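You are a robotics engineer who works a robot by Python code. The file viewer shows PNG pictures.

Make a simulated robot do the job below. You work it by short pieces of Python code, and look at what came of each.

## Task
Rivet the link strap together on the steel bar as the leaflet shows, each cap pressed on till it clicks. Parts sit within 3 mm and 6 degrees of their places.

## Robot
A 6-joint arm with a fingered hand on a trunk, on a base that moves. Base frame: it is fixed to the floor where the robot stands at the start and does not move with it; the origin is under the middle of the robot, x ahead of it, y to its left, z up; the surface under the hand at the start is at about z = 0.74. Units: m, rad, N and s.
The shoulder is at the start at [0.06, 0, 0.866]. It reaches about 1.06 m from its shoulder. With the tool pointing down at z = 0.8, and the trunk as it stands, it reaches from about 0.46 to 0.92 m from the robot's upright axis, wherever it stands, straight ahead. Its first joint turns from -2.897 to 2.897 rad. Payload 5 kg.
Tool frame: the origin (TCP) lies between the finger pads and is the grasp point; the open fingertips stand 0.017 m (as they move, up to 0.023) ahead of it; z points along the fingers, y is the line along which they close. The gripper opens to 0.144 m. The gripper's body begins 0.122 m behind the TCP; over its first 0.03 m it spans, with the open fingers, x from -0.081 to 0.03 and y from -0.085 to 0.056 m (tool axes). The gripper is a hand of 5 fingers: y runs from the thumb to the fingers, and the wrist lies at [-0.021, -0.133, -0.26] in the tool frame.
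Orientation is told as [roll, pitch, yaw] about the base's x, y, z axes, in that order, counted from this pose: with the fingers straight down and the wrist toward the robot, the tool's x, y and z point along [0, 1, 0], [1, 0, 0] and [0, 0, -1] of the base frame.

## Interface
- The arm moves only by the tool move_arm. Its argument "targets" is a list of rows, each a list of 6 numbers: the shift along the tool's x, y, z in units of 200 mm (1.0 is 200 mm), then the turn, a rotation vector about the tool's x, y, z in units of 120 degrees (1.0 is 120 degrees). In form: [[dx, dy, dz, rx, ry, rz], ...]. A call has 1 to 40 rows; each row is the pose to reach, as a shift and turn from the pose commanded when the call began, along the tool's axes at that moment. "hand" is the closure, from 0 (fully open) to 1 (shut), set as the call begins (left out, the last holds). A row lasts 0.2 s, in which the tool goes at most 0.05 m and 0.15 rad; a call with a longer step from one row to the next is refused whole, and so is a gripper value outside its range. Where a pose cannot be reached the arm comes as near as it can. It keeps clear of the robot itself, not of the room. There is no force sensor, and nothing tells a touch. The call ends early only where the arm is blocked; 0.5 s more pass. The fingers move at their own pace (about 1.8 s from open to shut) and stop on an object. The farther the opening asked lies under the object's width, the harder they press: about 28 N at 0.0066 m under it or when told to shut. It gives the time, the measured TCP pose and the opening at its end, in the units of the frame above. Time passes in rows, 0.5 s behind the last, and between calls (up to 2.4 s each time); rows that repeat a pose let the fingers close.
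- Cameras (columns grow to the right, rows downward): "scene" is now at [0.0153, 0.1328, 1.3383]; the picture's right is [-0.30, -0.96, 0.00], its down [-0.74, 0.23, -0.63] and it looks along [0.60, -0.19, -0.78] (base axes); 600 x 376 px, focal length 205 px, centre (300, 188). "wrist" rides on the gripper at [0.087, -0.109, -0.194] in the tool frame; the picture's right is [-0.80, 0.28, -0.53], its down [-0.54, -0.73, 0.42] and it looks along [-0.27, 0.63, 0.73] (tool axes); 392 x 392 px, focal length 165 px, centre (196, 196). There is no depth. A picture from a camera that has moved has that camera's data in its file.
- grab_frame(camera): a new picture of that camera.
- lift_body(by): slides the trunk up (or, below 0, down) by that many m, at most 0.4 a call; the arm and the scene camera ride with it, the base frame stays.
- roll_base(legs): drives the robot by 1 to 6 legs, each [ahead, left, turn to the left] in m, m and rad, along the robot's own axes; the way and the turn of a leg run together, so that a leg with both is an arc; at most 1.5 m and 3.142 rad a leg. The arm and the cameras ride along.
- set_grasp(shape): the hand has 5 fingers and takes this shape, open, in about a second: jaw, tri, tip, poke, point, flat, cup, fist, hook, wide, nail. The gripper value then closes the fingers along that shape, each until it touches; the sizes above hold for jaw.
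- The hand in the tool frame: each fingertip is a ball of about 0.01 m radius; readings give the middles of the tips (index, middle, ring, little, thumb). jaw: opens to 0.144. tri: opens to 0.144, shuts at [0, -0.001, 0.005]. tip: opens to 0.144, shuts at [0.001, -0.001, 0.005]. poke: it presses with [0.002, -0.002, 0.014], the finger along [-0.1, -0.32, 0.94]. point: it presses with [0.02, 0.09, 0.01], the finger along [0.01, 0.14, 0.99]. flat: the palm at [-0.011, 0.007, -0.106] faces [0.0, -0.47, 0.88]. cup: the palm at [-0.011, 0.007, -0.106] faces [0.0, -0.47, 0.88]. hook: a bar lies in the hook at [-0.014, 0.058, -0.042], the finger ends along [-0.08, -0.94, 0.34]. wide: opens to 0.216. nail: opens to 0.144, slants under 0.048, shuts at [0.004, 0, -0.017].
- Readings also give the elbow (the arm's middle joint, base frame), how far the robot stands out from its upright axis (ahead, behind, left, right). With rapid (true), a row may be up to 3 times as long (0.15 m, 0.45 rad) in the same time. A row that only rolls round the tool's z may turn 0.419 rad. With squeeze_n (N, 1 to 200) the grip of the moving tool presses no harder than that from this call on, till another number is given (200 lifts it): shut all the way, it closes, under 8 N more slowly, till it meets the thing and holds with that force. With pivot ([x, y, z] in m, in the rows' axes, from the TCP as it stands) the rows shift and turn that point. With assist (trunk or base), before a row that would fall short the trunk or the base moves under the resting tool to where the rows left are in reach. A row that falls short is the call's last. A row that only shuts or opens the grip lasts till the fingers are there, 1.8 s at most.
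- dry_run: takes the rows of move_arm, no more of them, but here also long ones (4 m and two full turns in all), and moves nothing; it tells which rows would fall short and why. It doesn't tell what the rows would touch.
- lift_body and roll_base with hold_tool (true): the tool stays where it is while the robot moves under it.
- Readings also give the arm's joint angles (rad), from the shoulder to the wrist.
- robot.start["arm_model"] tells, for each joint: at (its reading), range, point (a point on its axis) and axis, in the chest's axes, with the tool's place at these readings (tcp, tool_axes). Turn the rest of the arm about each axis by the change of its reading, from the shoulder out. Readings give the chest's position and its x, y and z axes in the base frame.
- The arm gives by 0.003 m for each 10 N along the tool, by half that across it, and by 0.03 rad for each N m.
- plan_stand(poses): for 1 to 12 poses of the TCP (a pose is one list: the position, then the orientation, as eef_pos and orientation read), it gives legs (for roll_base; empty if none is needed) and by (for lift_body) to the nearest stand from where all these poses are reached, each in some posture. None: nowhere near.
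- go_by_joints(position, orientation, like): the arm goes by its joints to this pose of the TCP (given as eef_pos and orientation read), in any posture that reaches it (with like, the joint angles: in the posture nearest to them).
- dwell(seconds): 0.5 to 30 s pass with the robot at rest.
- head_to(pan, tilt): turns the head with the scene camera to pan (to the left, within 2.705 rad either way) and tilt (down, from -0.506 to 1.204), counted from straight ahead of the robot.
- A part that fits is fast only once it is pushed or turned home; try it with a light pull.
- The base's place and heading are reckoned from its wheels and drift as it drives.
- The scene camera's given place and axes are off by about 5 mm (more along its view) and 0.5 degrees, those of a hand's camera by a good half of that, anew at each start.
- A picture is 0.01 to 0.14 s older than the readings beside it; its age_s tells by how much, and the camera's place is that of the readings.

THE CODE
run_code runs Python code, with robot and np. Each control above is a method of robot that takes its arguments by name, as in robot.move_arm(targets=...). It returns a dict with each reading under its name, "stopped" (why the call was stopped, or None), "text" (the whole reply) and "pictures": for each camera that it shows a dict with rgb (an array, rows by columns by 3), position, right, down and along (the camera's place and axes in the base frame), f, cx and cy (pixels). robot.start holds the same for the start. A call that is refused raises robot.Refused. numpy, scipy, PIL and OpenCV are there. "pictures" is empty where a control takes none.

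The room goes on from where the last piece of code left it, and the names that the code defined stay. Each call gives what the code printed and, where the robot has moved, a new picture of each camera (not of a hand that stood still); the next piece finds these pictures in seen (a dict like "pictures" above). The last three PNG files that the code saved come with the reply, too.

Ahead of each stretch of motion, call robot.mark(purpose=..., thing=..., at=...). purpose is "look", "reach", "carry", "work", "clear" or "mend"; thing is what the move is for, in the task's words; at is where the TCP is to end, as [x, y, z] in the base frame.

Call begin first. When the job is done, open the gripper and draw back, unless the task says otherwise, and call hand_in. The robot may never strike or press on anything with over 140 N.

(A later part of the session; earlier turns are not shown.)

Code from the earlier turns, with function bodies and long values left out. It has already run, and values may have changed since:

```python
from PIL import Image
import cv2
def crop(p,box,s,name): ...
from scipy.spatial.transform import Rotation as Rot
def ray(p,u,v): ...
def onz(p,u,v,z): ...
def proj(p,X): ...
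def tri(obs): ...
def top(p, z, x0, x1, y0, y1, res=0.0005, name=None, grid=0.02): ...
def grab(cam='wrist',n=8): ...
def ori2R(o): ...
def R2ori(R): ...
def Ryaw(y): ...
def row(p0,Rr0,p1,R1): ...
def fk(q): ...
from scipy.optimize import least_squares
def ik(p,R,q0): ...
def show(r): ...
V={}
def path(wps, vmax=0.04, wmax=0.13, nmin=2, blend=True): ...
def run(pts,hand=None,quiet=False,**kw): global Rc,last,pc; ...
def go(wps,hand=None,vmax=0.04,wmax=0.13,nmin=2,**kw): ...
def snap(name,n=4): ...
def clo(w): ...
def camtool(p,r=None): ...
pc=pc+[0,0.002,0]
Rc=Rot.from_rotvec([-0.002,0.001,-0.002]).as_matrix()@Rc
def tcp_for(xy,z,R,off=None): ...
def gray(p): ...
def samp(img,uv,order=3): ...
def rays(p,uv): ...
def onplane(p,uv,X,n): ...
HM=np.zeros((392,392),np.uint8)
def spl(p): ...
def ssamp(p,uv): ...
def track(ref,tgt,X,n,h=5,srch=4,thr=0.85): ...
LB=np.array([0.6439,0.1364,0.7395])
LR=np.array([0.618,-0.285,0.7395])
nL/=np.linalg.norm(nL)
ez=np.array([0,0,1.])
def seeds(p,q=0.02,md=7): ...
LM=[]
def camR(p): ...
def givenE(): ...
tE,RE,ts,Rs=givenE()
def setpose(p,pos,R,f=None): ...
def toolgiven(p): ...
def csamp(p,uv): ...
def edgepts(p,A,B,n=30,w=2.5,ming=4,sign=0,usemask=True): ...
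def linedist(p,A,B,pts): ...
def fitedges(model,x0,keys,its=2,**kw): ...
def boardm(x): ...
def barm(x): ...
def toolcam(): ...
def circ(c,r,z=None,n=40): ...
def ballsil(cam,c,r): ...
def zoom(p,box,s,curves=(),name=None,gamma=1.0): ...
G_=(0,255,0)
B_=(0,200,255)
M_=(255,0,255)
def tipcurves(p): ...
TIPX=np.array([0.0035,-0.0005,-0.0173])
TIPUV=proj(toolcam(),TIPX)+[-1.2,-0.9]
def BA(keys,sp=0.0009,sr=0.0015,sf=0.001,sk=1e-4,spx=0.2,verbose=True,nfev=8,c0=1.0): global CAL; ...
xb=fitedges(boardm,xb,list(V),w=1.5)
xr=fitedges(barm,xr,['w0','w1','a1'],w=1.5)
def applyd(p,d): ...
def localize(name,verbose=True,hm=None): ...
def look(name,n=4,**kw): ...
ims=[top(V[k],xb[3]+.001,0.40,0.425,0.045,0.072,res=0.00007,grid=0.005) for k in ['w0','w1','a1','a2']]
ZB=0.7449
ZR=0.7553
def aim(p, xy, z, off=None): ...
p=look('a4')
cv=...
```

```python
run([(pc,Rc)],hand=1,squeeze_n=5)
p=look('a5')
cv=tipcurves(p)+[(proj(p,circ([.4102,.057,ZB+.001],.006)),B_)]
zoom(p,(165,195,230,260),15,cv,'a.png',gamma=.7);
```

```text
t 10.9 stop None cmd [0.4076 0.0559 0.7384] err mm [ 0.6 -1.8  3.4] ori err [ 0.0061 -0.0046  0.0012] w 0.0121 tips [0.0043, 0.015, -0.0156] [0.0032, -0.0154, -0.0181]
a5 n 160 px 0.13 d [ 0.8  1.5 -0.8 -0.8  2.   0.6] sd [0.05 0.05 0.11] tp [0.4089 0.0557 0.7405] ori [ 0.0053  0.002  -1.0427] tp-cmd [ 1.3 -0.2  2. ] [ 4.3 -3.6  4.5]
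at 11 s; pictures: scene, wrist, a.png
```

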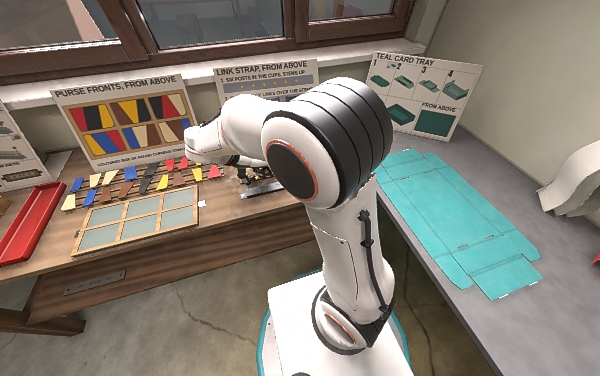

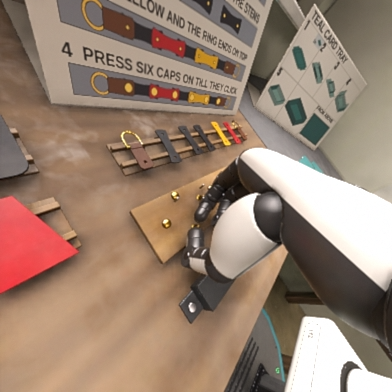

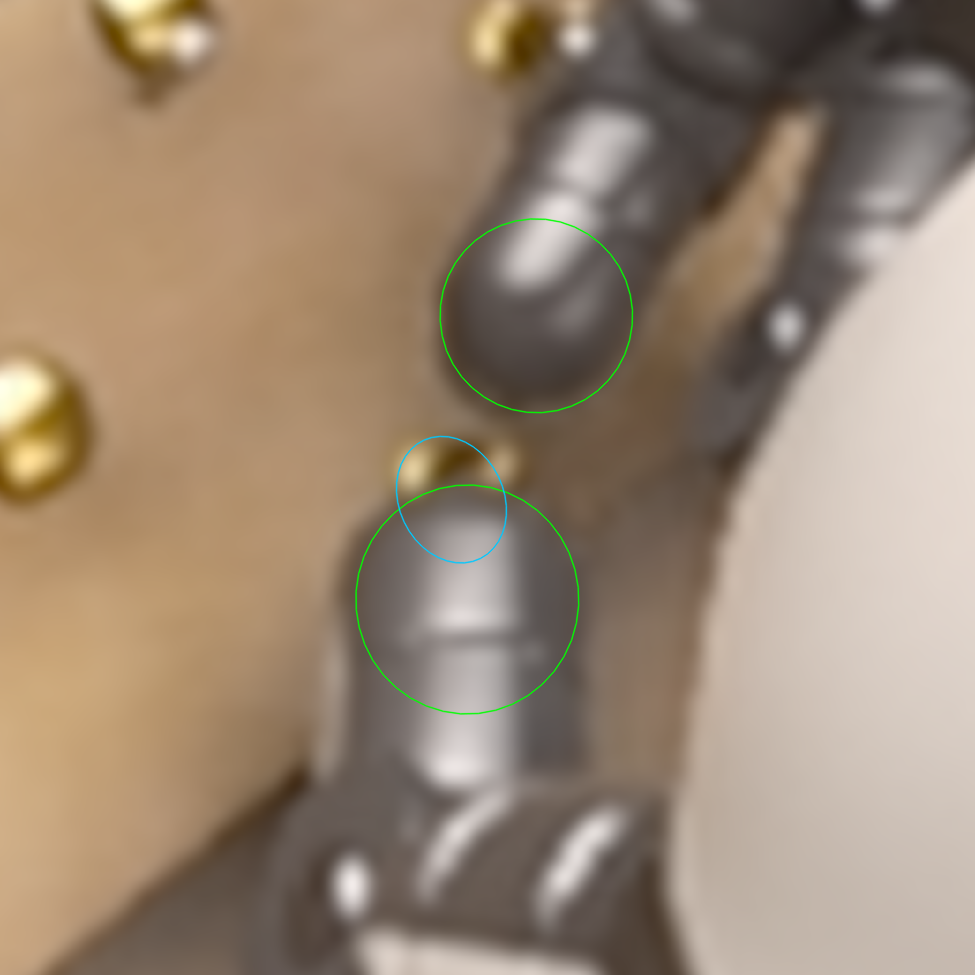

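```python
robot.mark(purpose='carry',thing='first post',at=[0.339,0.032,0.752])
run([(pc+[0,0,dz],Rc) for dz in (0.005,0.012,0.020,0.028)])
p=look('a6')
cv=tipcurves(p)+[(proj(p,circ([.4102,.057,ZB+.001],.006)),B_)]
zoom(p,(165,195,230,260),15,cv,'a.png',gamma=.7);
```

```text
t 12.2 stop None cmd [0.4076 0.0559 0.7664] err mm [-0.5 -2.   0.2] ori err [0.0062 0.0013 0.0052] w 0.0036 tips [0.0048, 0.0121, -0.016] [0.0036, -0.0132, -0.0174]
a6 n 186 px 0.09 d [ 1.2  1.3 -0.4  0.3  0.7  0. ] sd [0.04 0.05 0.12] tp [0.4076 0.0553 0.7666] ori [ 0.0009  0.005  -1.0412] tp-cmd [ 0.  -0.6  0.2] [4.8 1.7 6. ]
at 12 s; pictures: scene, wrist, a.png
```

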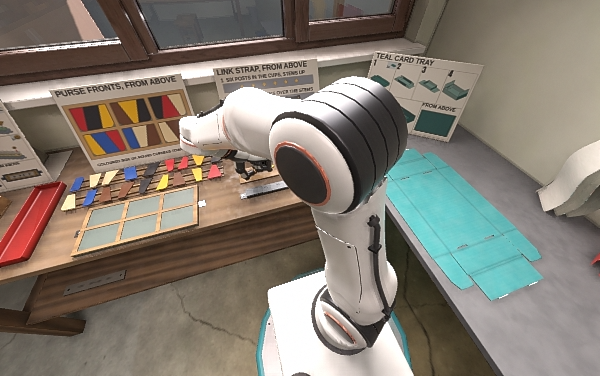

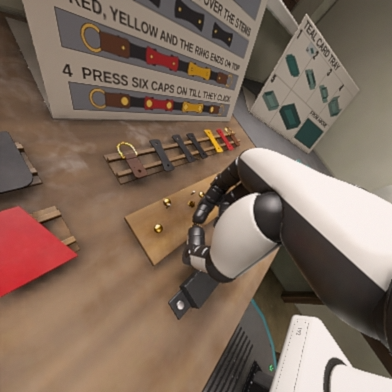

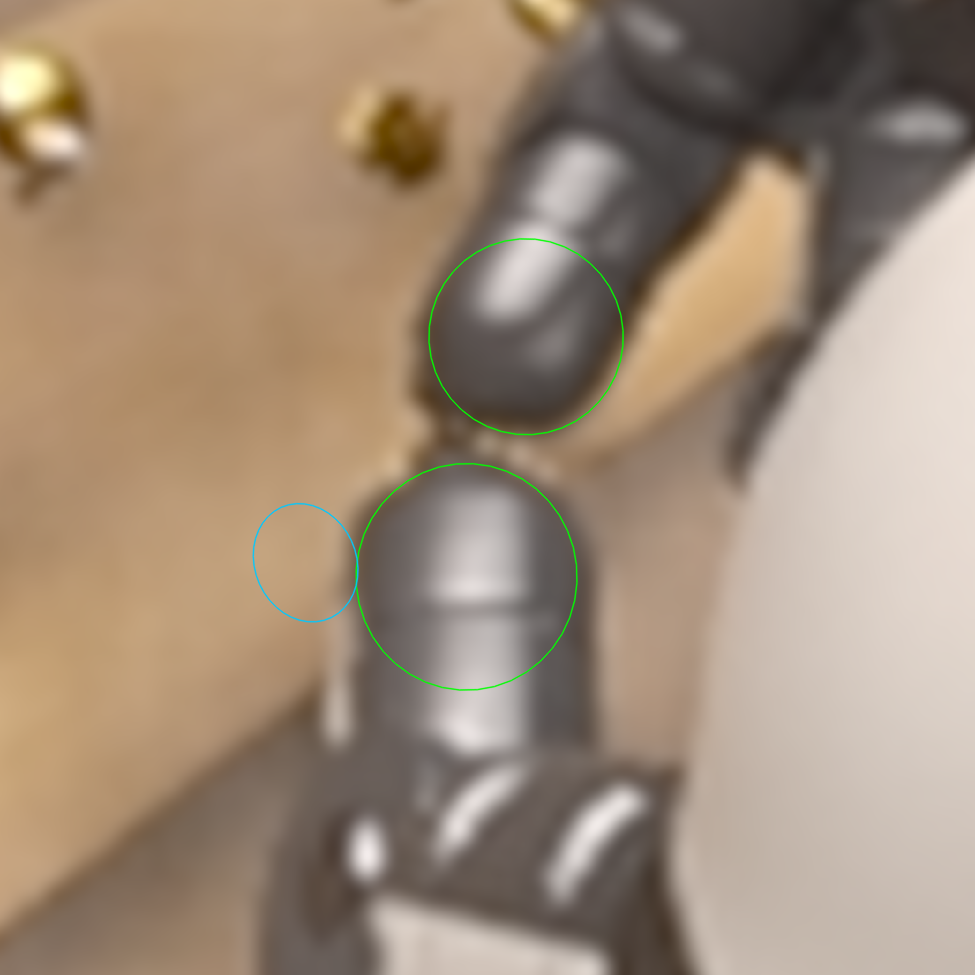

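```python
p=look('a6',n=12)
tc=toolcam()
def postcv(cam,c,up):
    c=np.array(c);return [(proj(cam,circ(c+up*.0012,.006)),B_),(proj(cam,np.array([c,c+up*.0095])),M_)]
ims=[]
for k in ['a4','a5','a6']:
    q=V[k];c=q['tR'].T@(np.array([.4102,.057,ZB])-q['tp']) if k!='a6' else np.array([.0018,-.0005,-.0046]);print(k,c)
    ims.append(np.vstack([zoom(q,(185,215,208,236),24,[],gamma=.6),zoom(q,(185,215,208,236),24,postcv(tc,c,-ez),gamma=.6)]))
Image.fromarray(np.hstack(ims)).save('a.png')
ims=[top(V[k],ZR-.0003,0.322,0.362,-0.22,0.06,res=0.00016,grid=.01) for k in ['w0','w1','a1']]
for im in ims:
    for i in range(6):
        y=-0.080+(2.5-i)*.0451;x=.3416-0.0029*y
        cv2.circle(im,(int((0.06-y)/.00016),int((0.362-x)/.00016)),int(.0085/.00016),(0,255,255),1)
Image.fromarray(np.vstack(ims)).save('b.png')
```

```text
a6 n 186 px 0.09 d [ 1.2  1.3 -0.4  0.3  0.7  0. ] sd [0.04 0.05 0.12] tp [0.4076 0.0553 0.7666] ori [ 0.0009  0.005  -1.0412] tp-cmd [ 0.  -0.6  0.2] [4.8 1.7 6. ]
a4 [ 0.0024 -0.     -0.0046]
a5 [ 0.0018 -0.0005 -0.0044]
a6 [ 0.0018 -0.0005 -0.0046]
at 12 s; pictures: a.png, b.png
```

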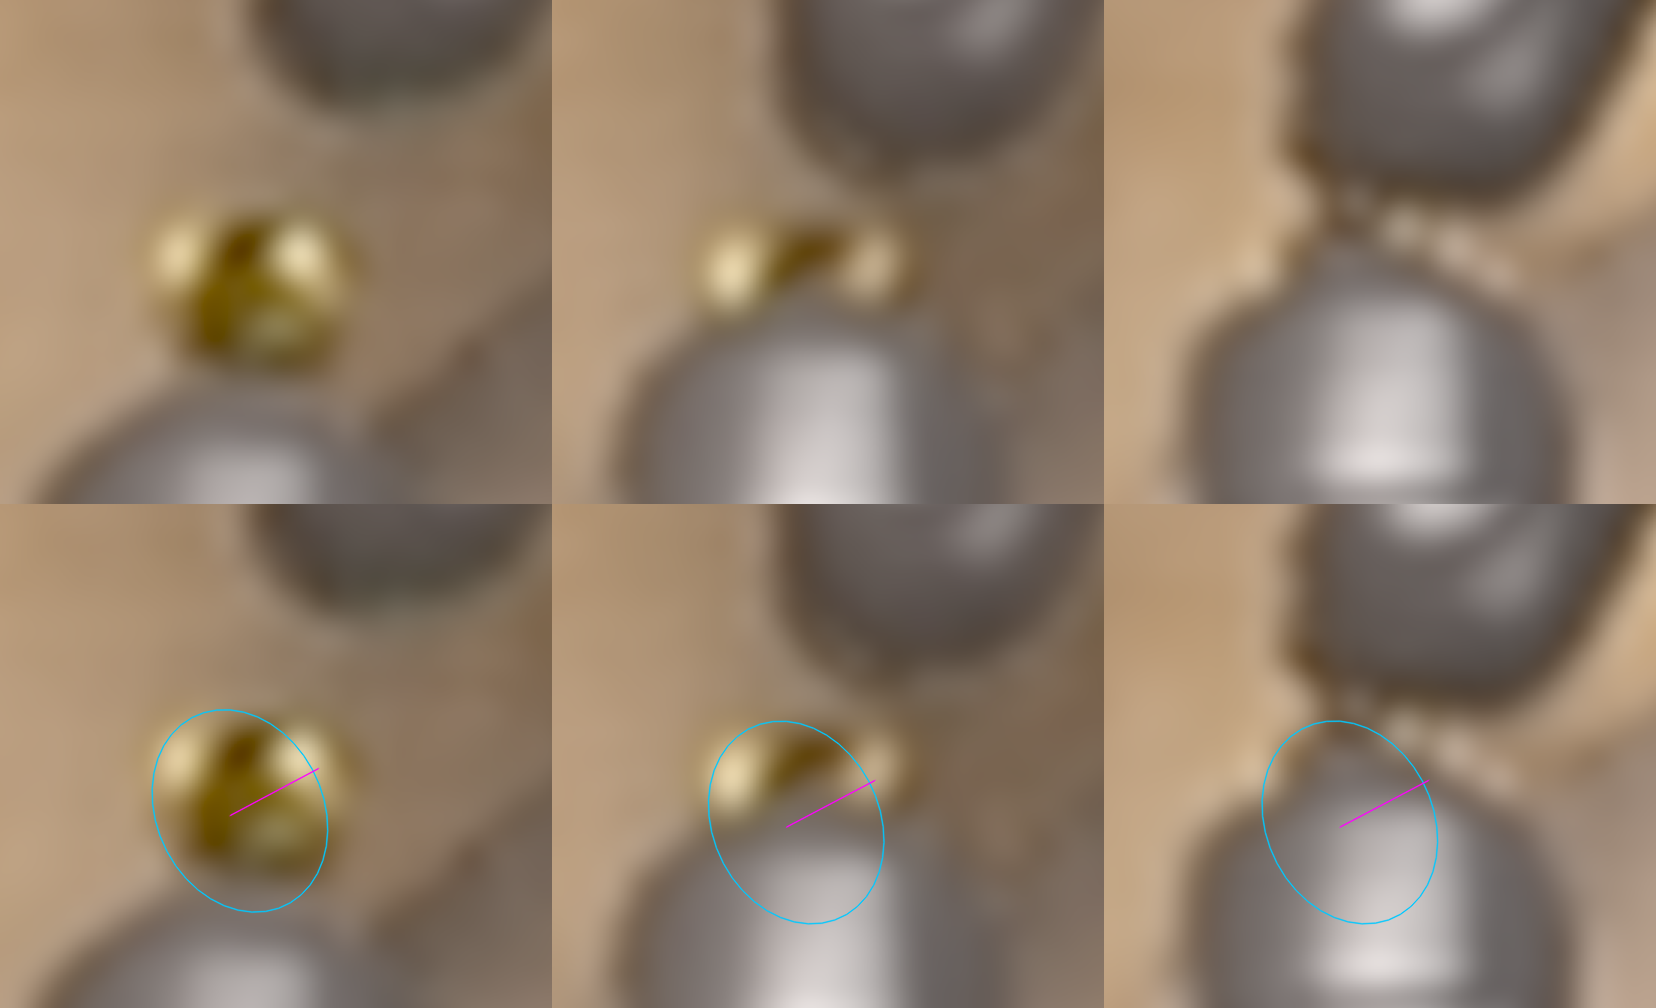

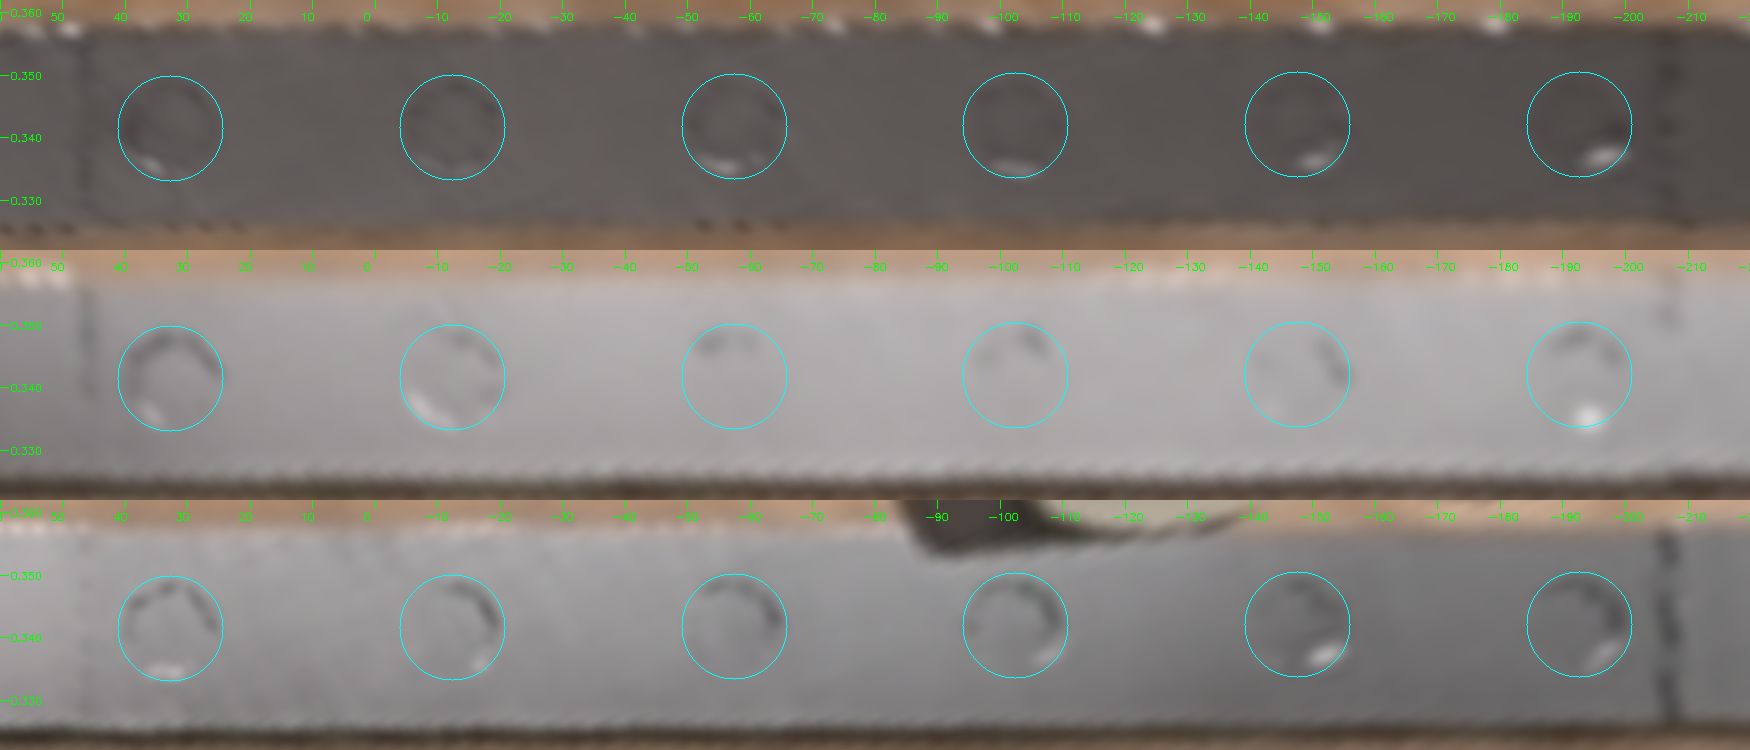

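```python
def cup(i):
    y=CY0+(2.5-(i-1))*CP;return np.array([CX0+CA*y,y])
CY0,CP,CX0,CA=-0.080,0.0451,0.3416,-0.0029
off=np.array([.002,-.0005,-.0045])
t=aim(p,cup(1),ZR+0.000,off)
go([(t+[0,0,.010],Rc),(t,Rc)],vmax=0.025)
p=look('a7',n=8)
def toolpt(p,off): return p['tp']+p['tR']@np.asarray(off)
print('held',toolpt(p,off),'cup',cup(1))
cv=[(proj(p,circ([*cup(1),ZR],.0067)),G_)]+postcv(p,toolpt(p,off),ez)
Image.fromarray(np.hstack([zoom(p,(175,205,215,245),20,[],gamma=.6),zoom(p,(175,205,215,245),20,cv,gamma=.6)])).save('a.png')
```

```text
t 13.7 stop None cmd [0.34   0.0319 0.7551] err mm [-2.  -1.   1.8] ori err [ 0.0055 -0.0015  0.0042] w 0.0036 tips [0.0048, 0.0121, -0.016] [0.0036, -0.0132, -0.0174]
a7 n 120 px 0.19 d [ 1.2  0.3 -0.4  0.4  1.6 -0.3] sd [0.1  0.1  0.27] tp [0.3393 0.0305 0.7553] ori [ 0.0008  0.0041 -1.0432] tp-cmd [-0.7 -1.4  0.2] [3.9 1.4 4. ]
held [0.3408 0.0319 0.7598] cup [0.3415 0.0328]
at 14 s; pictures: scene, wrist, a.png
```

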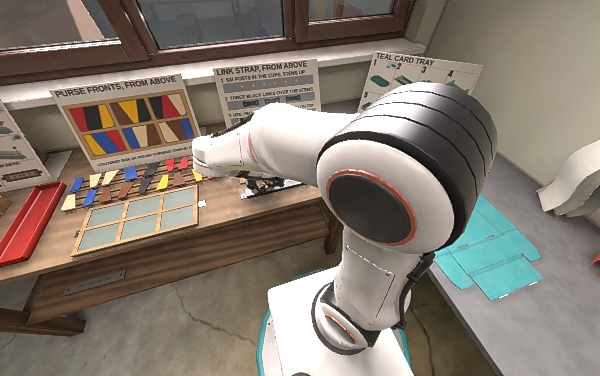

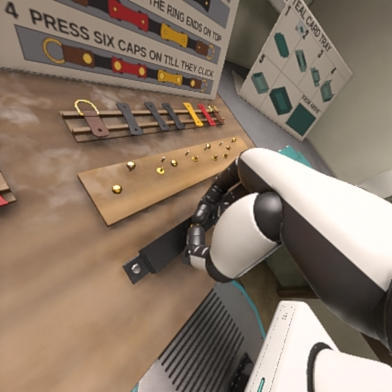

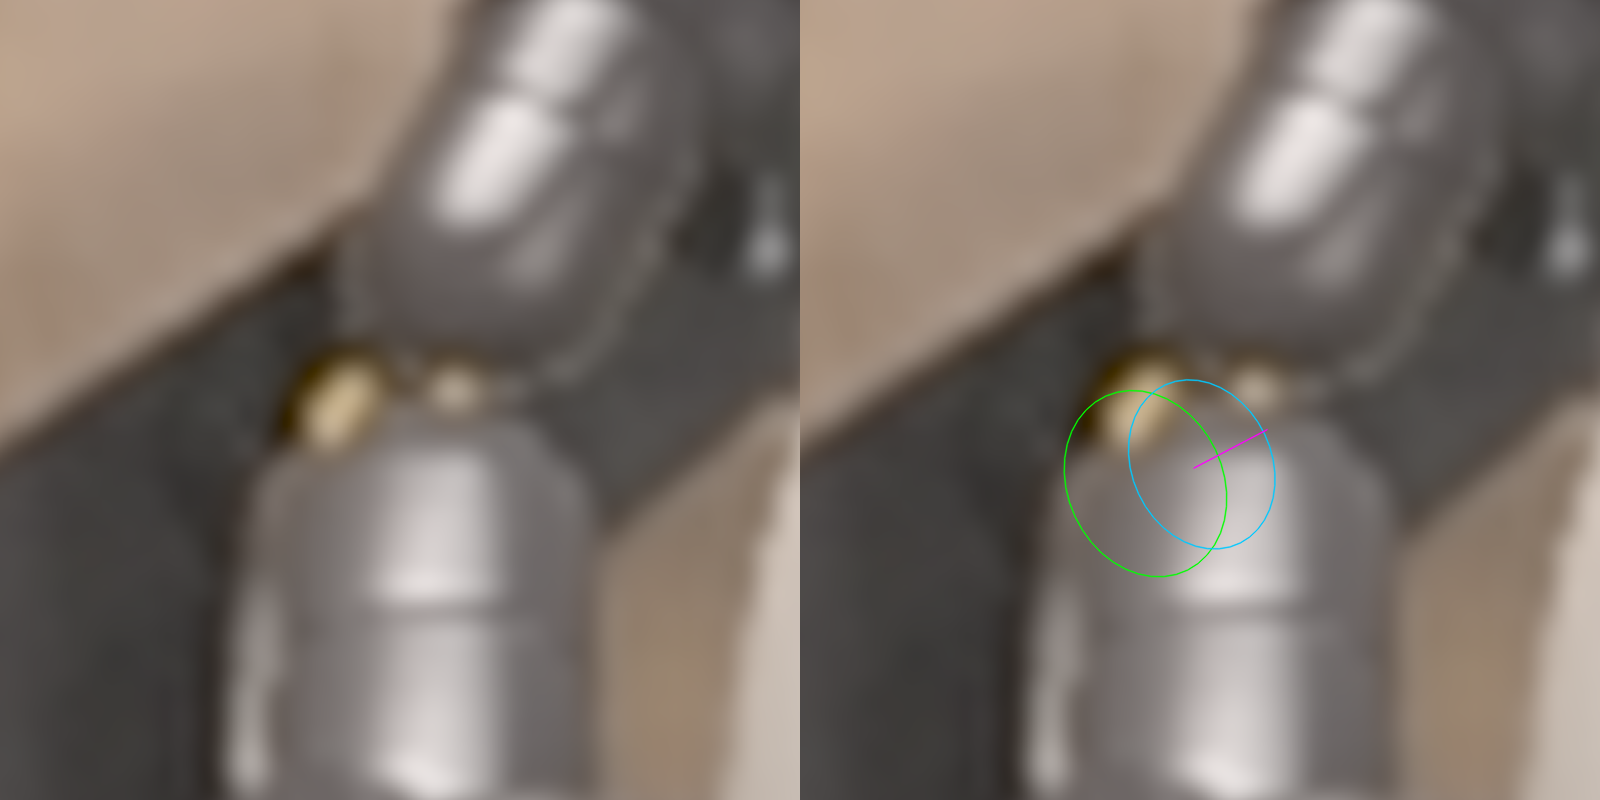

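```python
zoom(p,(100,130,245,205),12,[],'a.png',gamma=.7)
zoom(p,(150,155,182,180),40,[],'b.png',gamma=.7)
zoom(p,(183,216,205,236),50,[],'c.png',gamma=1);
np.set_printoptions(linewidth=220)
print(p['f32'][219:232,186:202,0].round().astype(int));print((p['f32'][219:232,186:202,0]-p['f32'][219:232,186:202,2]).round().astype(int))
```

```text
[[ 72  46  25  19  18  27  47  46  44  48  50  52  54  55  62  66]
 [ 32  25  23  21  20  25  43  47  42  44  47  48  49  48  49  47]
 [ 26  27  22  18  20  26  41  39  39  39  42  44  42  42  40  40]
 [ 26  27  23  19  19  22  30  35  40  43  37  38  37  36  33  35]
 [ 26  26  24  20  21  48  83  68  48  57  55  75  64  45  42  40]
 [ 27  27  24  21  46 112 154 108  58  53  82 129 107  69  61  46]
 [ 29  24  21  22  86 161 155  99  76  73  79  96  85  62  50  38]
 [ 27  26  19  24  89 153 116  78  76  77  75  75  73  70  68  57]
 [ 27  32  28  44  74  97  81  78  87  98 102 105  97  79  72  70]
 [ 23  29  50  69  71  72  78  89 109 131 147 156 143 100  75  70]
 [ 22  36  66  69  67  72  81  93 117 144 162 170 152 110  78  68]
 [ 22  39  68  66  66  72  82  98 126 156 175 177 155 114  80  67]
 [ 23  44  64  63  66  72  83 102 136 167 187 182 159 118  81  67]]
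[[25 18 12  7  6  7  9  9  9  8  8  8  7  7  8  8]
 [14  9  6  4  4  6  8  9  9  8  7  7  6  6  6  7]
 [ 7  4  3  3  4  7 10 11 10  9  9  9  8  7  6  6]
 [ 4  3  3  4  9 16 22 21 16 13 15 17 15 10  8  7]
 [ 2  2  3  8 20 36 44 38 26 20 25 31 27 17 10  7]
 [ 3  3  5 16 37 60 67 52 32 23 30 36 32 21 11  7]
 [ 2  2  7 21 48 69 70 49 27 19 22 27 25 16 10  6]
 [ 3  3  8 22 43 58 52 34 18 12 13 15 14 10  7  5]
 [ 3  5 10 19 30 36 30 19 12 10  9  9  8  7  6  5]
 [ 4  8 12 16 19 19 16 12 10 10  9  8  7  6  6  5]
 [ 6 10 14 16 14 12 11 11 11 11 10  9  7  6  6  6]
 [ 6 11 15 14 12 11 10 11 12 12 11 10  8  6  6  6]
 [ 7 12 14 14 11 10 10 11 12 12 11 10  8  6  6  6]]
at 14 s; pictures: a.png, b.png, c.png
```

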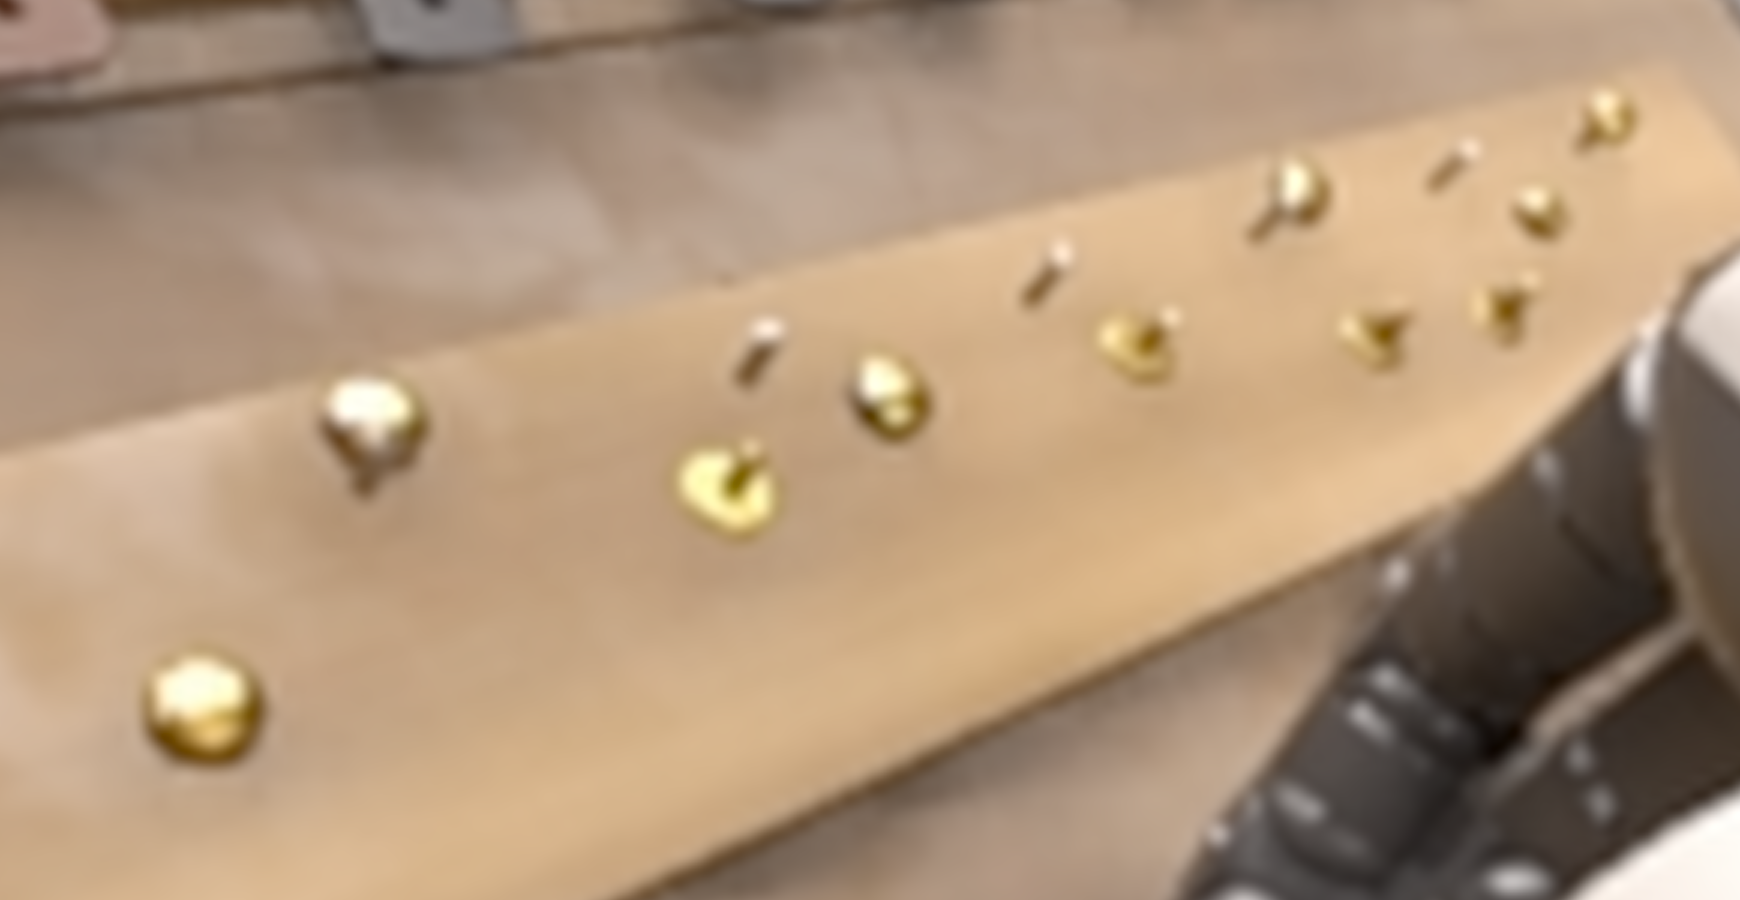

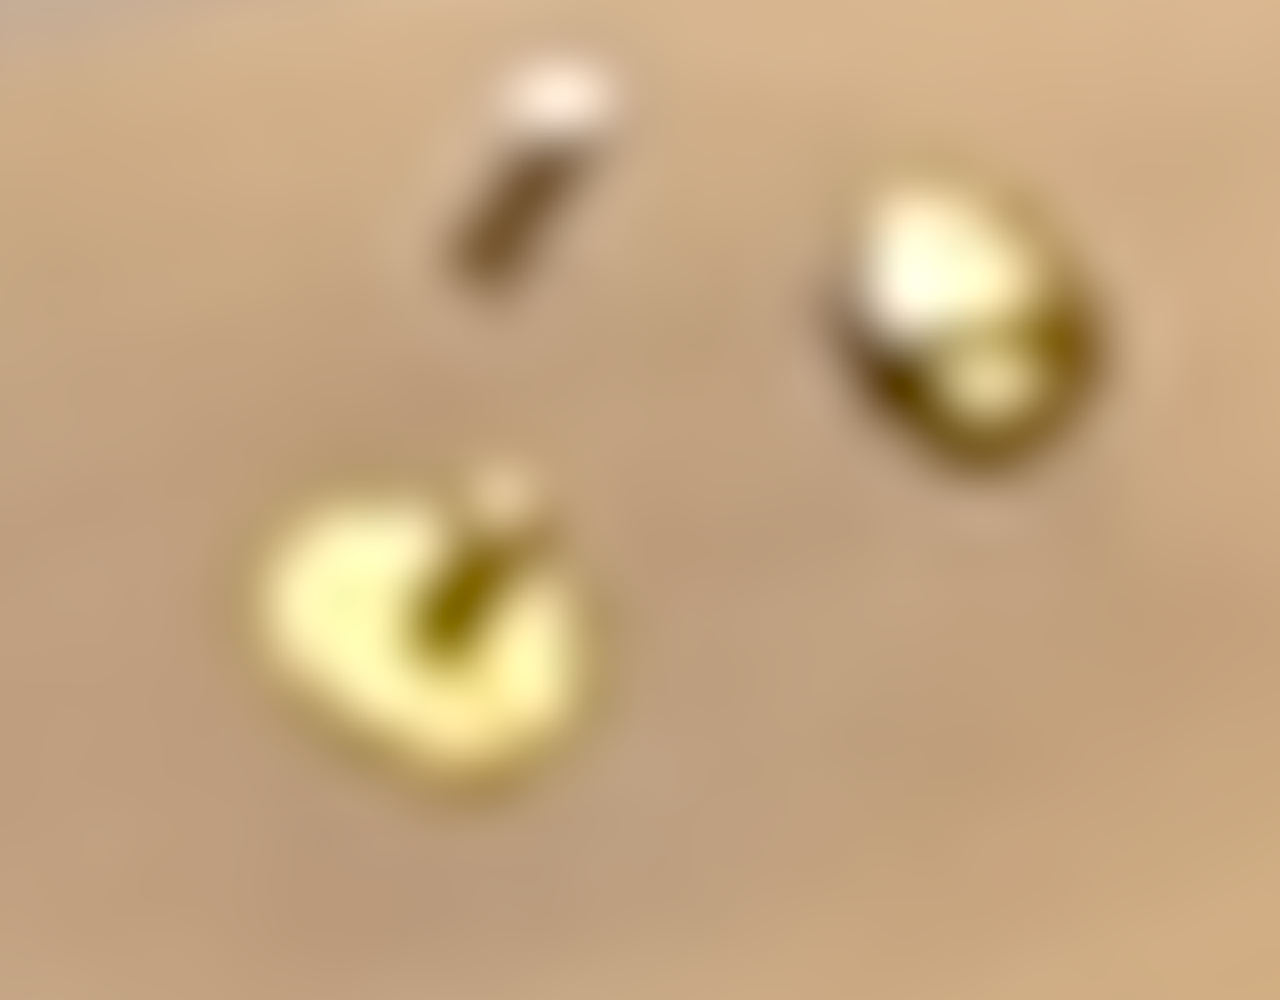

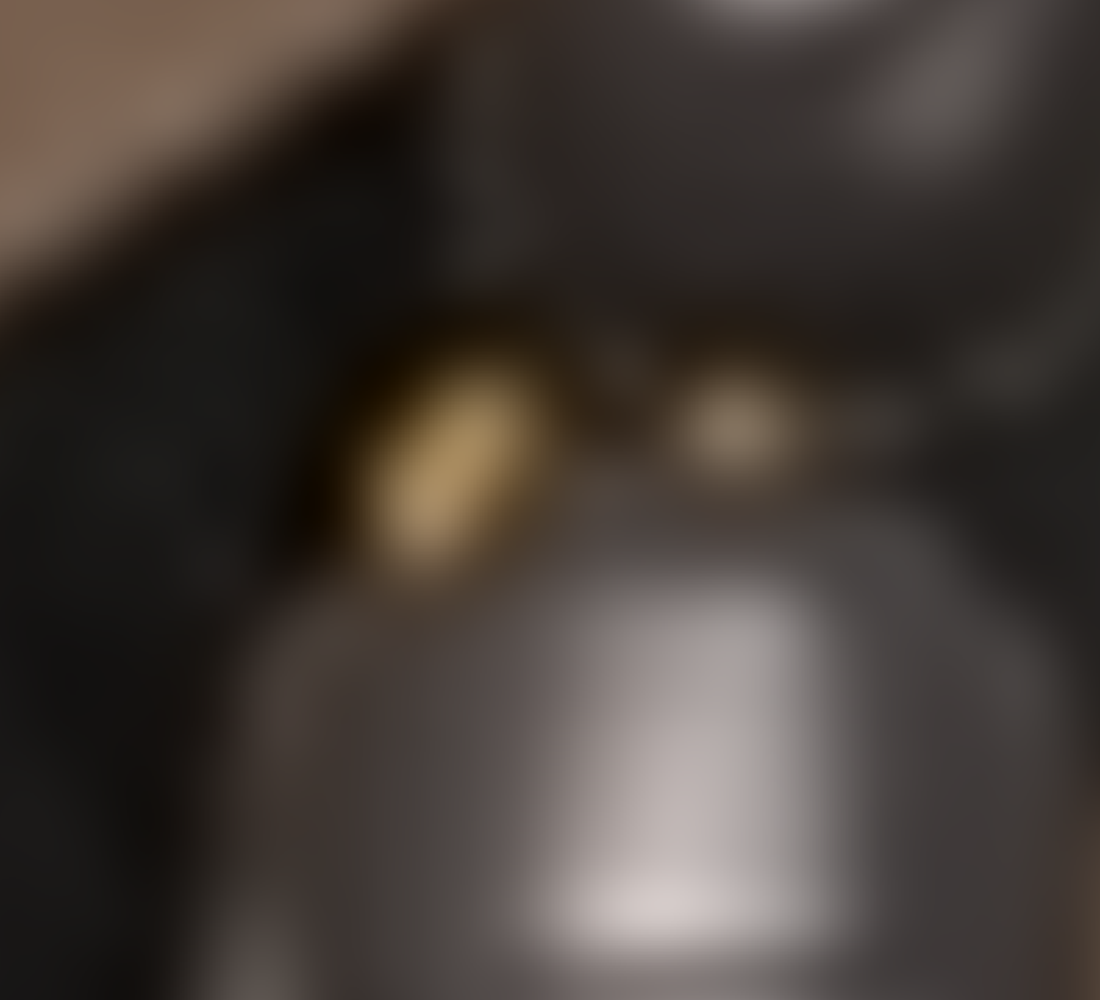

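```python
def addseeds(rk,keys,q=0.004):
    p=V[rk];have=np.array([l['obs'][rk] for l in LM if rk in l['obs'] and l.get('e',0)<.3]).reshape(-1,2);n0=len(LM)
    for uv,X,n,kind in seeds(p,q=q):
        if len(have) and np.min(np.linalg.norm(have-uv,axis=1))<5: continue
        if kind=='tab' and .315<X[0]<.37 and -.21<X[1]<.1: continue
        obs={rk:uv}
        for k in keys:
            if k==rk: continue
            t=track(p,V[k],X,n,srch=4)
            if t: obs[k]=t[0]
        if len(obs)>2: LM.append(dict(X=X,n=n,ref=rk,obs=obs,kind=kind))
    print('added',len(LM)-n0)
Xl=np.array([l['X'] for l in LM if l['kind']=='leaf' and l['e']<.2 and len(l['obs'])>2]);c=Xl.mean(0);n=np.linalg.svd(Xl-c)[2][2]
nL=n*np.sign(n@nL);LB=LB-nL*((LB-c)@nL);LR=LR-nL*((LR-c)@nL)
for l in LM:
    if l['kind']=='leaf': l['n']=nL
KEYS=['w0','w1','a1','a2','a3','a6','a7']
addseeds('a7',KEYS)
BA(KEYS)
xb=fitedges(boardm,xb,KEYS,w=1.5);print(xb);xr=fitedges(barm,xr,['w0','w1','a1'],w=1.5);print(xr)
p=V['a7']
for A,B in barm(xr):
    A=np.array(A);B=np.array(B);e=edgepts(p,A+(B-A)*-.03,A+(B-A)*.25,w=1.5);print(np.round(linedist(p,A,B,e),2))
ims=[top(V[k],xr[2],0.315,0.365,0.0,0.13,res=0.00016,grid=.01) for k in ['w1','a1','a2','a7']]
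Image.fromarray(np.vstack([np.hstack(ims[:2]),np.hstack(ims[2:])])).save('a.png')
```

```text
added 81
w0 d [-2.63 -0.66  0.29  0.41 -0.07 -2.06] px 0.07 n 345 vs reading [-1.99 -0.5   0.39] [ 1.1 -0.1 -0.7]
w1 d [-0.4  -0.03  0.5   0.32  0.77 -0.88] px 0.07 n 381 vs reading [0.79 0.45 0.99] [ 0.3 -0.3 -1.6]
a1 d [-0.02 -0.65 -0.06  0.32 -0.75 -1.09] px 0.06 n 347 vs reading [-0.43 -0.68 -0.33] [ 0.4 -0.7 -1.3]
a2 d [ 1.05  0.13 -0.93 -1.14 -0.34  1.36] px 0.05 n 262 vs reading [-0.19  1.05 -1.23] [-0.7  0.9  1. ]
a3 d [ 0.06  0.29 -0.61  0.39  0.18  1.11] px 0.05 n 238 vs reading [-0.51 -0.1  -0.42] [-0.7  0.7  0.8]
a6 d [ 0.42  0.64 -0.19 -0.14 -0.34  0.12] px 0.05 n 262 vs reading [-0.27  0.71  0.2 ] [-1.9 -0.6  0.9]
a7 d [ 0.32 -0.37  0.32  0.42  1.62 -0.24] px 0.07 n 201 vs reading [ 0.42 -1.03 -0.89] [-1.5  2.9 -0.1]
cal [-1.09 -1.71  0.38  2.47 -1.65 -1.42 -0.27  0.  ] sd [0.76 0.65 0.84 1.31 1.56 2.47 0.73 0.1 ]
[('w0', 0, 29, 0.01), ('w0', 1, 25, -0.0), ('w0', 2, 30, -0.1), ('w1', 0, 30, -0.05), ('w1', 1, 30, -0.0), ('w1', 2, 30, -0.01), ('a1', 0, 14, 0.01), ('a1', 1, 14, -0.11), ('a1', 2, 30, 0.1), ('a2', 1, 12, -0.0), ('a2', 2, 30, 0.01), ('a3', 1, 13, -0.0), ('a3', 2, 30, 0.01), ('a6', 1, 13, -0.0), ('a6', 2, 30, 0.01), ('a7', 0, 14, -0.09), ('a7', 1, 29, -0.01), ('a7', 2, 30, 0.01)]
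[ 0.3998  0.4716  0.1205  0.7458 -0.0048]
[('w0', 0, 28, -0.01), ('w0', 1, 30, 0.06), ('w1', 0, 29, 0.09), ('w1', 1, 30, -0.0), ('a1', 0, 27, -0.01), ('a1', 1, 19, -0.02)]
[ 0.3249  0.3571  0.7561 -0.0037]
[0.4 0.2 0.2 0.4 0.2 0.1 0.2]
[0.5 0.3 0.3 0.3 0.3 0.3 0.2 0.3 0.2 0.2 0.2 0.3 0.3 0.3 0.3 0.3 0.3 0.3]
at 14 s; pictures: a.png
```

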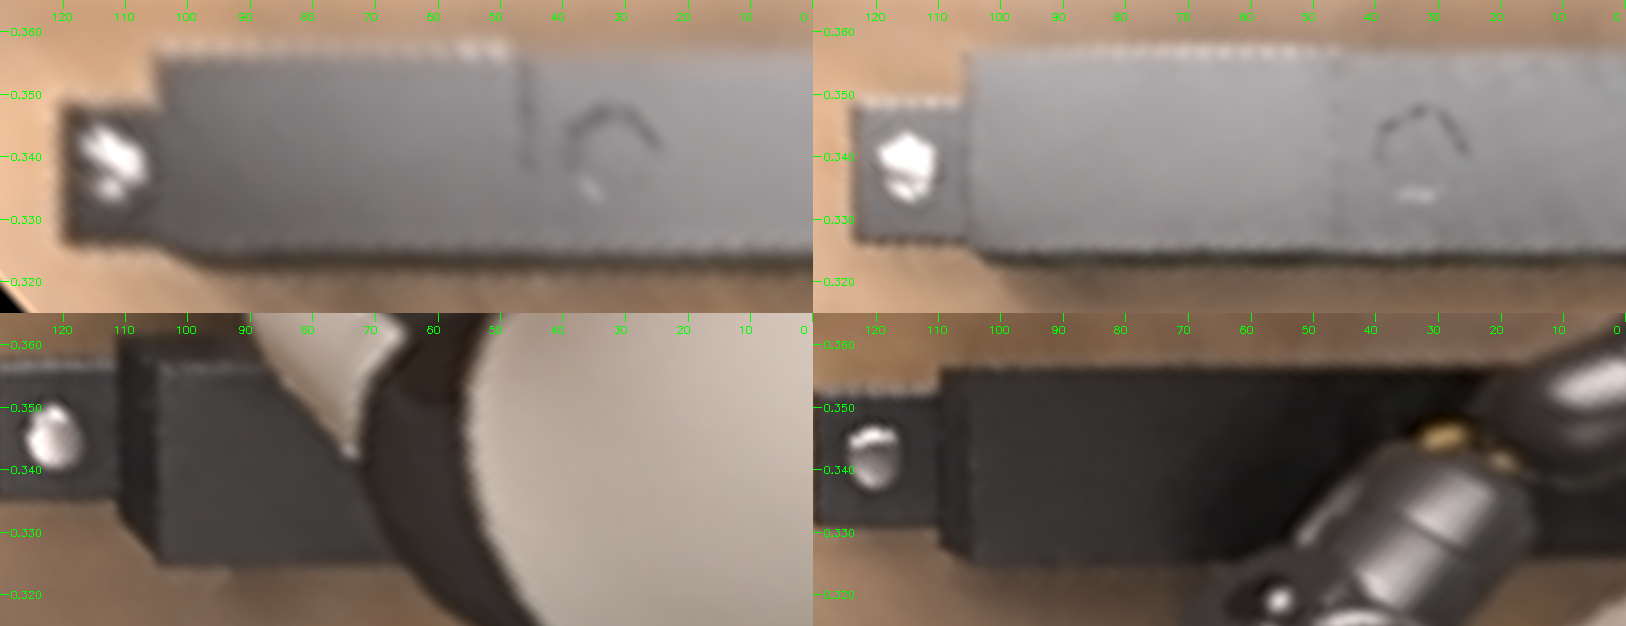

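```python
LP=np.array([xb[0],xb[1],xb[2],-.279,xb[3],xb[4], xr[0],xr[1],.1047,-.266,xr[2],xr[3]])
def lines(LP):
    out=[]
    for xn,xf,yl,yr,z,a in (LP[:6],LP[6:]):
        xm=(xn+xf)/2;h=(xf-xn)/2-.003
        out+=[((xn+a*(yl-.004),yl-.004,z),(xn+a*(yr+.004),yr+.004,z)),((xf+a*(yl-.004),yl-.004,z),(xf+a*(yr+.004),yr+.004,z)),
              ((xm-h+a*yl,yl+a*h,z),(xm+h+a*yl,yl-a*h,z)),((xm-h+a*yr,yr+a*h,z),(xm+h+a*yr,yr-a*h,z))]
    return np.array(out)
def getedges(p,w=1.2):
    E={}
    for i,(A,B) in enumerate(lines(LP)):
        n=int(np.clip(np.linalg.norm(proj(p,A)-proj(p,B))/2.5,4,80))
        e=edgepts(p,A,B,n=n,w=w,ming=6)
        if len(e)>=4: E[i]=e
    p['E']=E
def edgeres(p,Ls,c=0.3):
    out=[]
    for i,e in p.get('E',{}).items():
        d=linedist(p,Ls[i][0],Ls[i][1],e);d=np.sign(d)*c*np.sqrt(np.log1p((d/c)**2))
        out.append(d/0.15*min(1,np.sqrt(10/len(e))))
    return np.concatenate(out) if out else np.zeros(0)
def cup(i):
    xn,xf,yl,yr,z,a=LP[6:];y=(yl+yr)/2+CDY+(3.5-i)*CP;return np.array([(xn+xf)/2+a*y,y])
CDY=0
def BA(keys,sp=0.0008,sr=0.0013,sf=0.001,spx=0.2,verbose=True,nfev=6,c0=.6):
    global CAL,LP,ZB,ZR
    from scipy.optimize._numdiff import approx_derivative,group_columns
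    from scipy.sparse.linalg import splu
    from scipy.sparse import coo_matrix,vstack,csr_matrix
    L=[l for l in LM if sum(k in l['obs'] for k in keys)>1]
    ob=[(i,j,l['obs'][k]) for i,l in enumerate(L) for j,k in enumerate(keys) if k in l['obs']]
    li=np.array([o[0] for o in ob]);vi=np.array([o[1] for o in ob]);uv=np.array([o[2] for o in ob])
    nv=len(keys);tg=[toolgiven(V[k]) for k in keys];tp=np.array([t[0] for t in tg]);tR=np.array([t[1] for t in tg])
    sig=np.array([[sp]*3+[sr]*3 if k!='w0' else [.005,.005,sp,sr,sr,.005] for k in keys])
    n0=20+6*nv
    for k in keys: getedges(V[k])
    def poses(x):
        d=x[20:n0].reshape(nv,6)*1e-3
        Rt=Rot.from_rotvec(d[:,3:]).as_matrix()@tR;pt=tp+d[:,:3]
        Re=Rot.from_rotvec(x[3:6]*1e-3).as_matrix()@RE;te=tE+x[:3]*1e-3
        return pt+Rt@te,Rt@Re,te,Re,pt,Rt
    ne=[sum(len(e) for e in V[k]['E'].values()) for k in keys]
    def res(x,w=None):
        cp,cR_,te,Re,_,_=poses(x);X=x[n0:].reshape(-1,3)*1e-3;f=165.3*(1+x[6]*1e-3)
        c=np.einsum('nji,nj->ni',cR_[vi],X[li]-cp[vi]);xy=c[:,:2]/c[:,2:]
        e=(196+f*xy-uv)
        if w is None: return e
        ct=Re.T@(TIPX-te);Ls=lines(x[8:20]*1e-3);er=[]
        for j,k in enumerate(keys):
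            q={'E':V[k]['E']};setpose(q,cp[j],cR_[j],f);er.append(edgeres(q,Ls))
        return np.r_[(e*w[:,None]).ravel()/spx,x[:3]/3.,x[3:6]/5.,x[6]*1e-3/sf,x[7],(x[8:20]-LP*1e3)/10,(x[20:n0]*1e-3/sig.ravel()),(x[n0:]-X0)/15,(196+f*ct[:2]/ct[2]-TIPUV)/.4,np.concatenate(er)]
    X0=np.array([l['X'] for l in L]).ravel()*1e3
    x=np.r_[CAL['x'],LP*1e3,np.concatenate([V[k].get('d',np.zeros(6)) for k in keys]),X0]
    m=len(ob);cols=np.hstack([np.tile(np.arange(8),(m,1)),20+6*vi[:,None]+np.arange(6),n0+3*li[:,None]+np.arange(3)])
    ev=np.repeat(np.arange(nv),ne);ec=np.hstack([np.tile(np.arange(20),(len(ev),1)),20+6*ev[:,None]+np.arange(6)])
    rr=np.r_[np.repeat(2*np.arange(m),17),np.repeat(2*np.arange(m)+1,17),2*m+np.arange(len(x)),np.repeat(2*m+len(x)+np.arange(2),8),np.repeat(2*m+len(x)+2+np.arange(len(ev)),26)]
    cc=np.r_[cols.ravel(),cols.ravel(),np.arange(len(x)),np.tile(np.arange(8),2),ec.ravel()]
    Sp=coo_matrix((np.ones(len(rr),int),(rr,cc))).tocsr()
    gr=np.r_[np.arange(20),20+np.tile(np.arange(6),nv),26+np.tile(np.arange(3),len(L))]
    e=np.linalg.norm(res(x),axis=1);w=1/np.sqrt(1+(e/c0)**2)
    for it in range(nfev):
        J=approx_derivative(lambda x:res(x,w),x,method='2-point',abs_step=1e-4,sparsity=(Sp,gr)).tocsc();r=res(x,w)
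        lu=splu((J.T@J).tocsc());x=x-lu.solve(J.T@r)
        e=np.linalg.norm(res(x),axis=1);c=max(0.2,c0*0.6**it);w=1/np.sqrt(1+(e/c)**2)
    sd=np.sqrt([lu.solve(np.eye(len(x),1,-i).ravel())[i] for i in range(8)])
    cp,cR_,te,Re,pt,Rt=poses(x)
    CAL=dict(x=x[:8].copy(),te=te,Re=Re,f=165.3*(1+x[6]*1e-3));LP=x[8:20]*1e-3;ZB=LP[4];ZR=LP[10]
    for j,k in enumerate(keys):
        applyd(V[k],x[20+6*j:26+6*j].copy())
        if verbose: print(k,'d',np.round(V[k]['d'],1),'px %.2f'%np.median(e[vi==j]),'n',(vi==j).sum(),edgerep(V[k]))
    for i,l in enumerate(L):
        l['X']=x[n0+3*i:n0+3*i+3]*1e-3;ee=e[li==i];l['e']=np.sqrt(np.mean(np.sort(ee)[:max(2,int(np.ceil(.8*len(ee))))]**2))
    print('cal',np.round(x[:8],2),'sd',np.round(sd,2));print('LP',LP)
def edgerep(p):
    Ls=lines(LP);return {i:round(float(np.median(linedist(p,*Ls[i],e))),2) for i,e in p['E'].items()}
def localize(name,verbose=True,hm=None):
    p=V[name];p['p0']=p.get('p0',p['position'].copy());p['R0']=p.get('R0',camR(p));p['hm']=p.get('hm',HM) if hm is None else hm
    applyd(p,np.zeros(6));ob=[];p['E']={}
    for l in LM:
        if l['ref']==name: 
            ob.append((l['X'],l['obs'][name],1. if l.get('e',1)<.3 else 0.));continue
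        l['obs'].pop(name,None)
        if l.get('e',0)>0.3 or l.get('dead'): continue
        t=track(V[l['ref']],p,l['X'],l['n'],srch=3)
        if t: l['obs'][name]=t[0];ob.append((l['X'],t[0],1. if len(l['obs'])>3 else .4))
    X=np.array([o[0] for o in ob]).reshape(-1,3);uv=np.array([o[1] for o in ob]).reshape(-1,2);w=np.array([o[2] for o in ob])
    d=np.zeros(6);ww=w.copy();Ls=lines(LP)
    for it,c in enumerate((2,1,.4,.2,.2,.2)):
        if it==3: getedges(p)
        def f(d):
            applyd(p,d);return np.r_[((proj(p,X)-uv)*ww[:,None]).ravel()/.25,d[:3]/.8,d[3:]/1.3,edgeres(p,Ls)]
        s=least_squares(f,d);d=s.x;applyd(p,d);e=np.linalg.norm(proj(p,X)-uv,axis=1);ww=w/np.sqrt(1+(e/c)**2)
    sd=np.sqrt(np.diag(np.linalg.inv(s.jac.T@s.jac)))
    if verbose: print(name,'n',len(X),'px %.2f'%(np.median(e) if len(e) else -1),'d',np.round(d,1),'sd',np.round(sd[:3],2),'tp',p['tp'],'ori',R2ori(p['tR']),'tp-cmd',np.round((p['tp']-p['pc'])*1e3,1),np.round(Rot.from_matrix(p['tR']@p['Rc'].T).as_rotvec()*1e3,1),edgerep(p))
    return p
def barmm(x): return [tuple(l) for l in lines(np.r_[LP[:3],x[0],LP[4:9],x[1],LP[10:]])[[3,7]]]
x=fitedges(barmm,[-.279,-.266],['w0','w1','a1'],w=2);print(x);LP[3],LP[9]=x
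BA(KEYS);BA(KEYS,verbose=False)
def cupview(keys,name):
    ims=[top(V[k],ZR-.0003,0.322,0.362,-0.22,0.06,res=0.00016,grid=.01) for k in keys]
    for im in ims:
        for i in range(1,7):
            x,y=cup(i);cv2.circle(im,(int((0.06-y)/.00016*16),int((0.362-x)/.00016*16)),int(.0085/.00016*16),(0,255,255),1,cv2.LINE_AA,4)
    Image.fromarray(np.vstack(ims)).save(name)
cupview(['w0','w1','a1'],'b.png');print([cup(i) for i in range(1,7)])
```

```text
[('w0', 0, 8, 0.02), ('w0', 1, 30, -0.09), ('w1', 1, 30, 0.62), ('a1', 0, 5, -0.08), ('a1', 1, 14, 0.82)]
[-0.2805 -0.2671]
w0 d [-2.9 -0.7  0.3  0.3  0.5 -0.6] px 0.06 n 345 {0: 0.03, 1: 0.03, 2: -0.04, 4: -0.04, 5: -0.03, 7: -0.11}
w1 d [-0.7  0.   0.1  0.   0.5 -0.1] px 0.06 n 381 {0: -0.01, 1: -0.0, 2: 0.02, 4: 0.07, 5: -0.05, 7: 0.59}
a1 d [-0.2 -0.6  0.  -0.1 -0.6 -0.5] px 0.06 n 347 {0: 0.04, 1: -0.09, 2: 0.05, 4: -0.0, 5: -0.08, 6: -0.02}
a2 d [ 1.   0.1 -0.8 -1.2 -0.5  0.8] px 0.05 n 262 {0: 0.08, 1: -0.01, 2: -0.05, 4: 0.01, 6: 0.02}
a3 d [ 0.   0.2 -0.4  0.4  0.2  0.6] px 0.05 n 238 {1: 0.01, 2: -0.01, 4: -0.04, 6: -0.04}
a6 d [ 0.4  0.6 -0.1 -0.2 -0.4 -0.4] px 0.05 n 262 {0: -0.0, 1: 0.02, 2: -0.03, 4: -0.02, 6: 0.04}
a7 d [ 0.3 -0.5  0.2  0.6  0.7 -0.2] px 0.07 n 201 {0: -0.07, 1: -0.0, 2: 0.02, 3: 0.02, 4: 0.03, 5: 0.05, 6: -0.04}
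cal [-1.23 -2.11  0.67  0.75 -1.11 -1.75  0.13  0.  ] sd [0.69 0.61 0.78 1.01 1.13 2.28 0.67 1.  ]
LP [ 0.3997  0.4716  0.1204 -0.2806  0.7458 -0.006   0.3249  0.3569  0.1047 -0.2664  0.7559 -0.0057]
cal [-1.31 -2.24  0.5   0.55 -1.07 -2.07  0.08  0.  ] sd [0.69 0.61 0.78 1.01 1.13 2.28 0.67 1.  ]
LP [ 0.3996  0.4714  0.1205 -0.2805  0.7462 -0.0065  0.3248  0.3568  0.1048 -0.2661  0.7563 -0.0061]
[array([0.3406, 0.0321]), array([ 0.3409, -0.013 ]), array([ 0.3412, -0.0581]), array([ 0.3414, -0.1032]), array([ 0.3417, -0.1483]), array([ 0.342 , -0.1934])]
at 14 s; pictures: b.png
```

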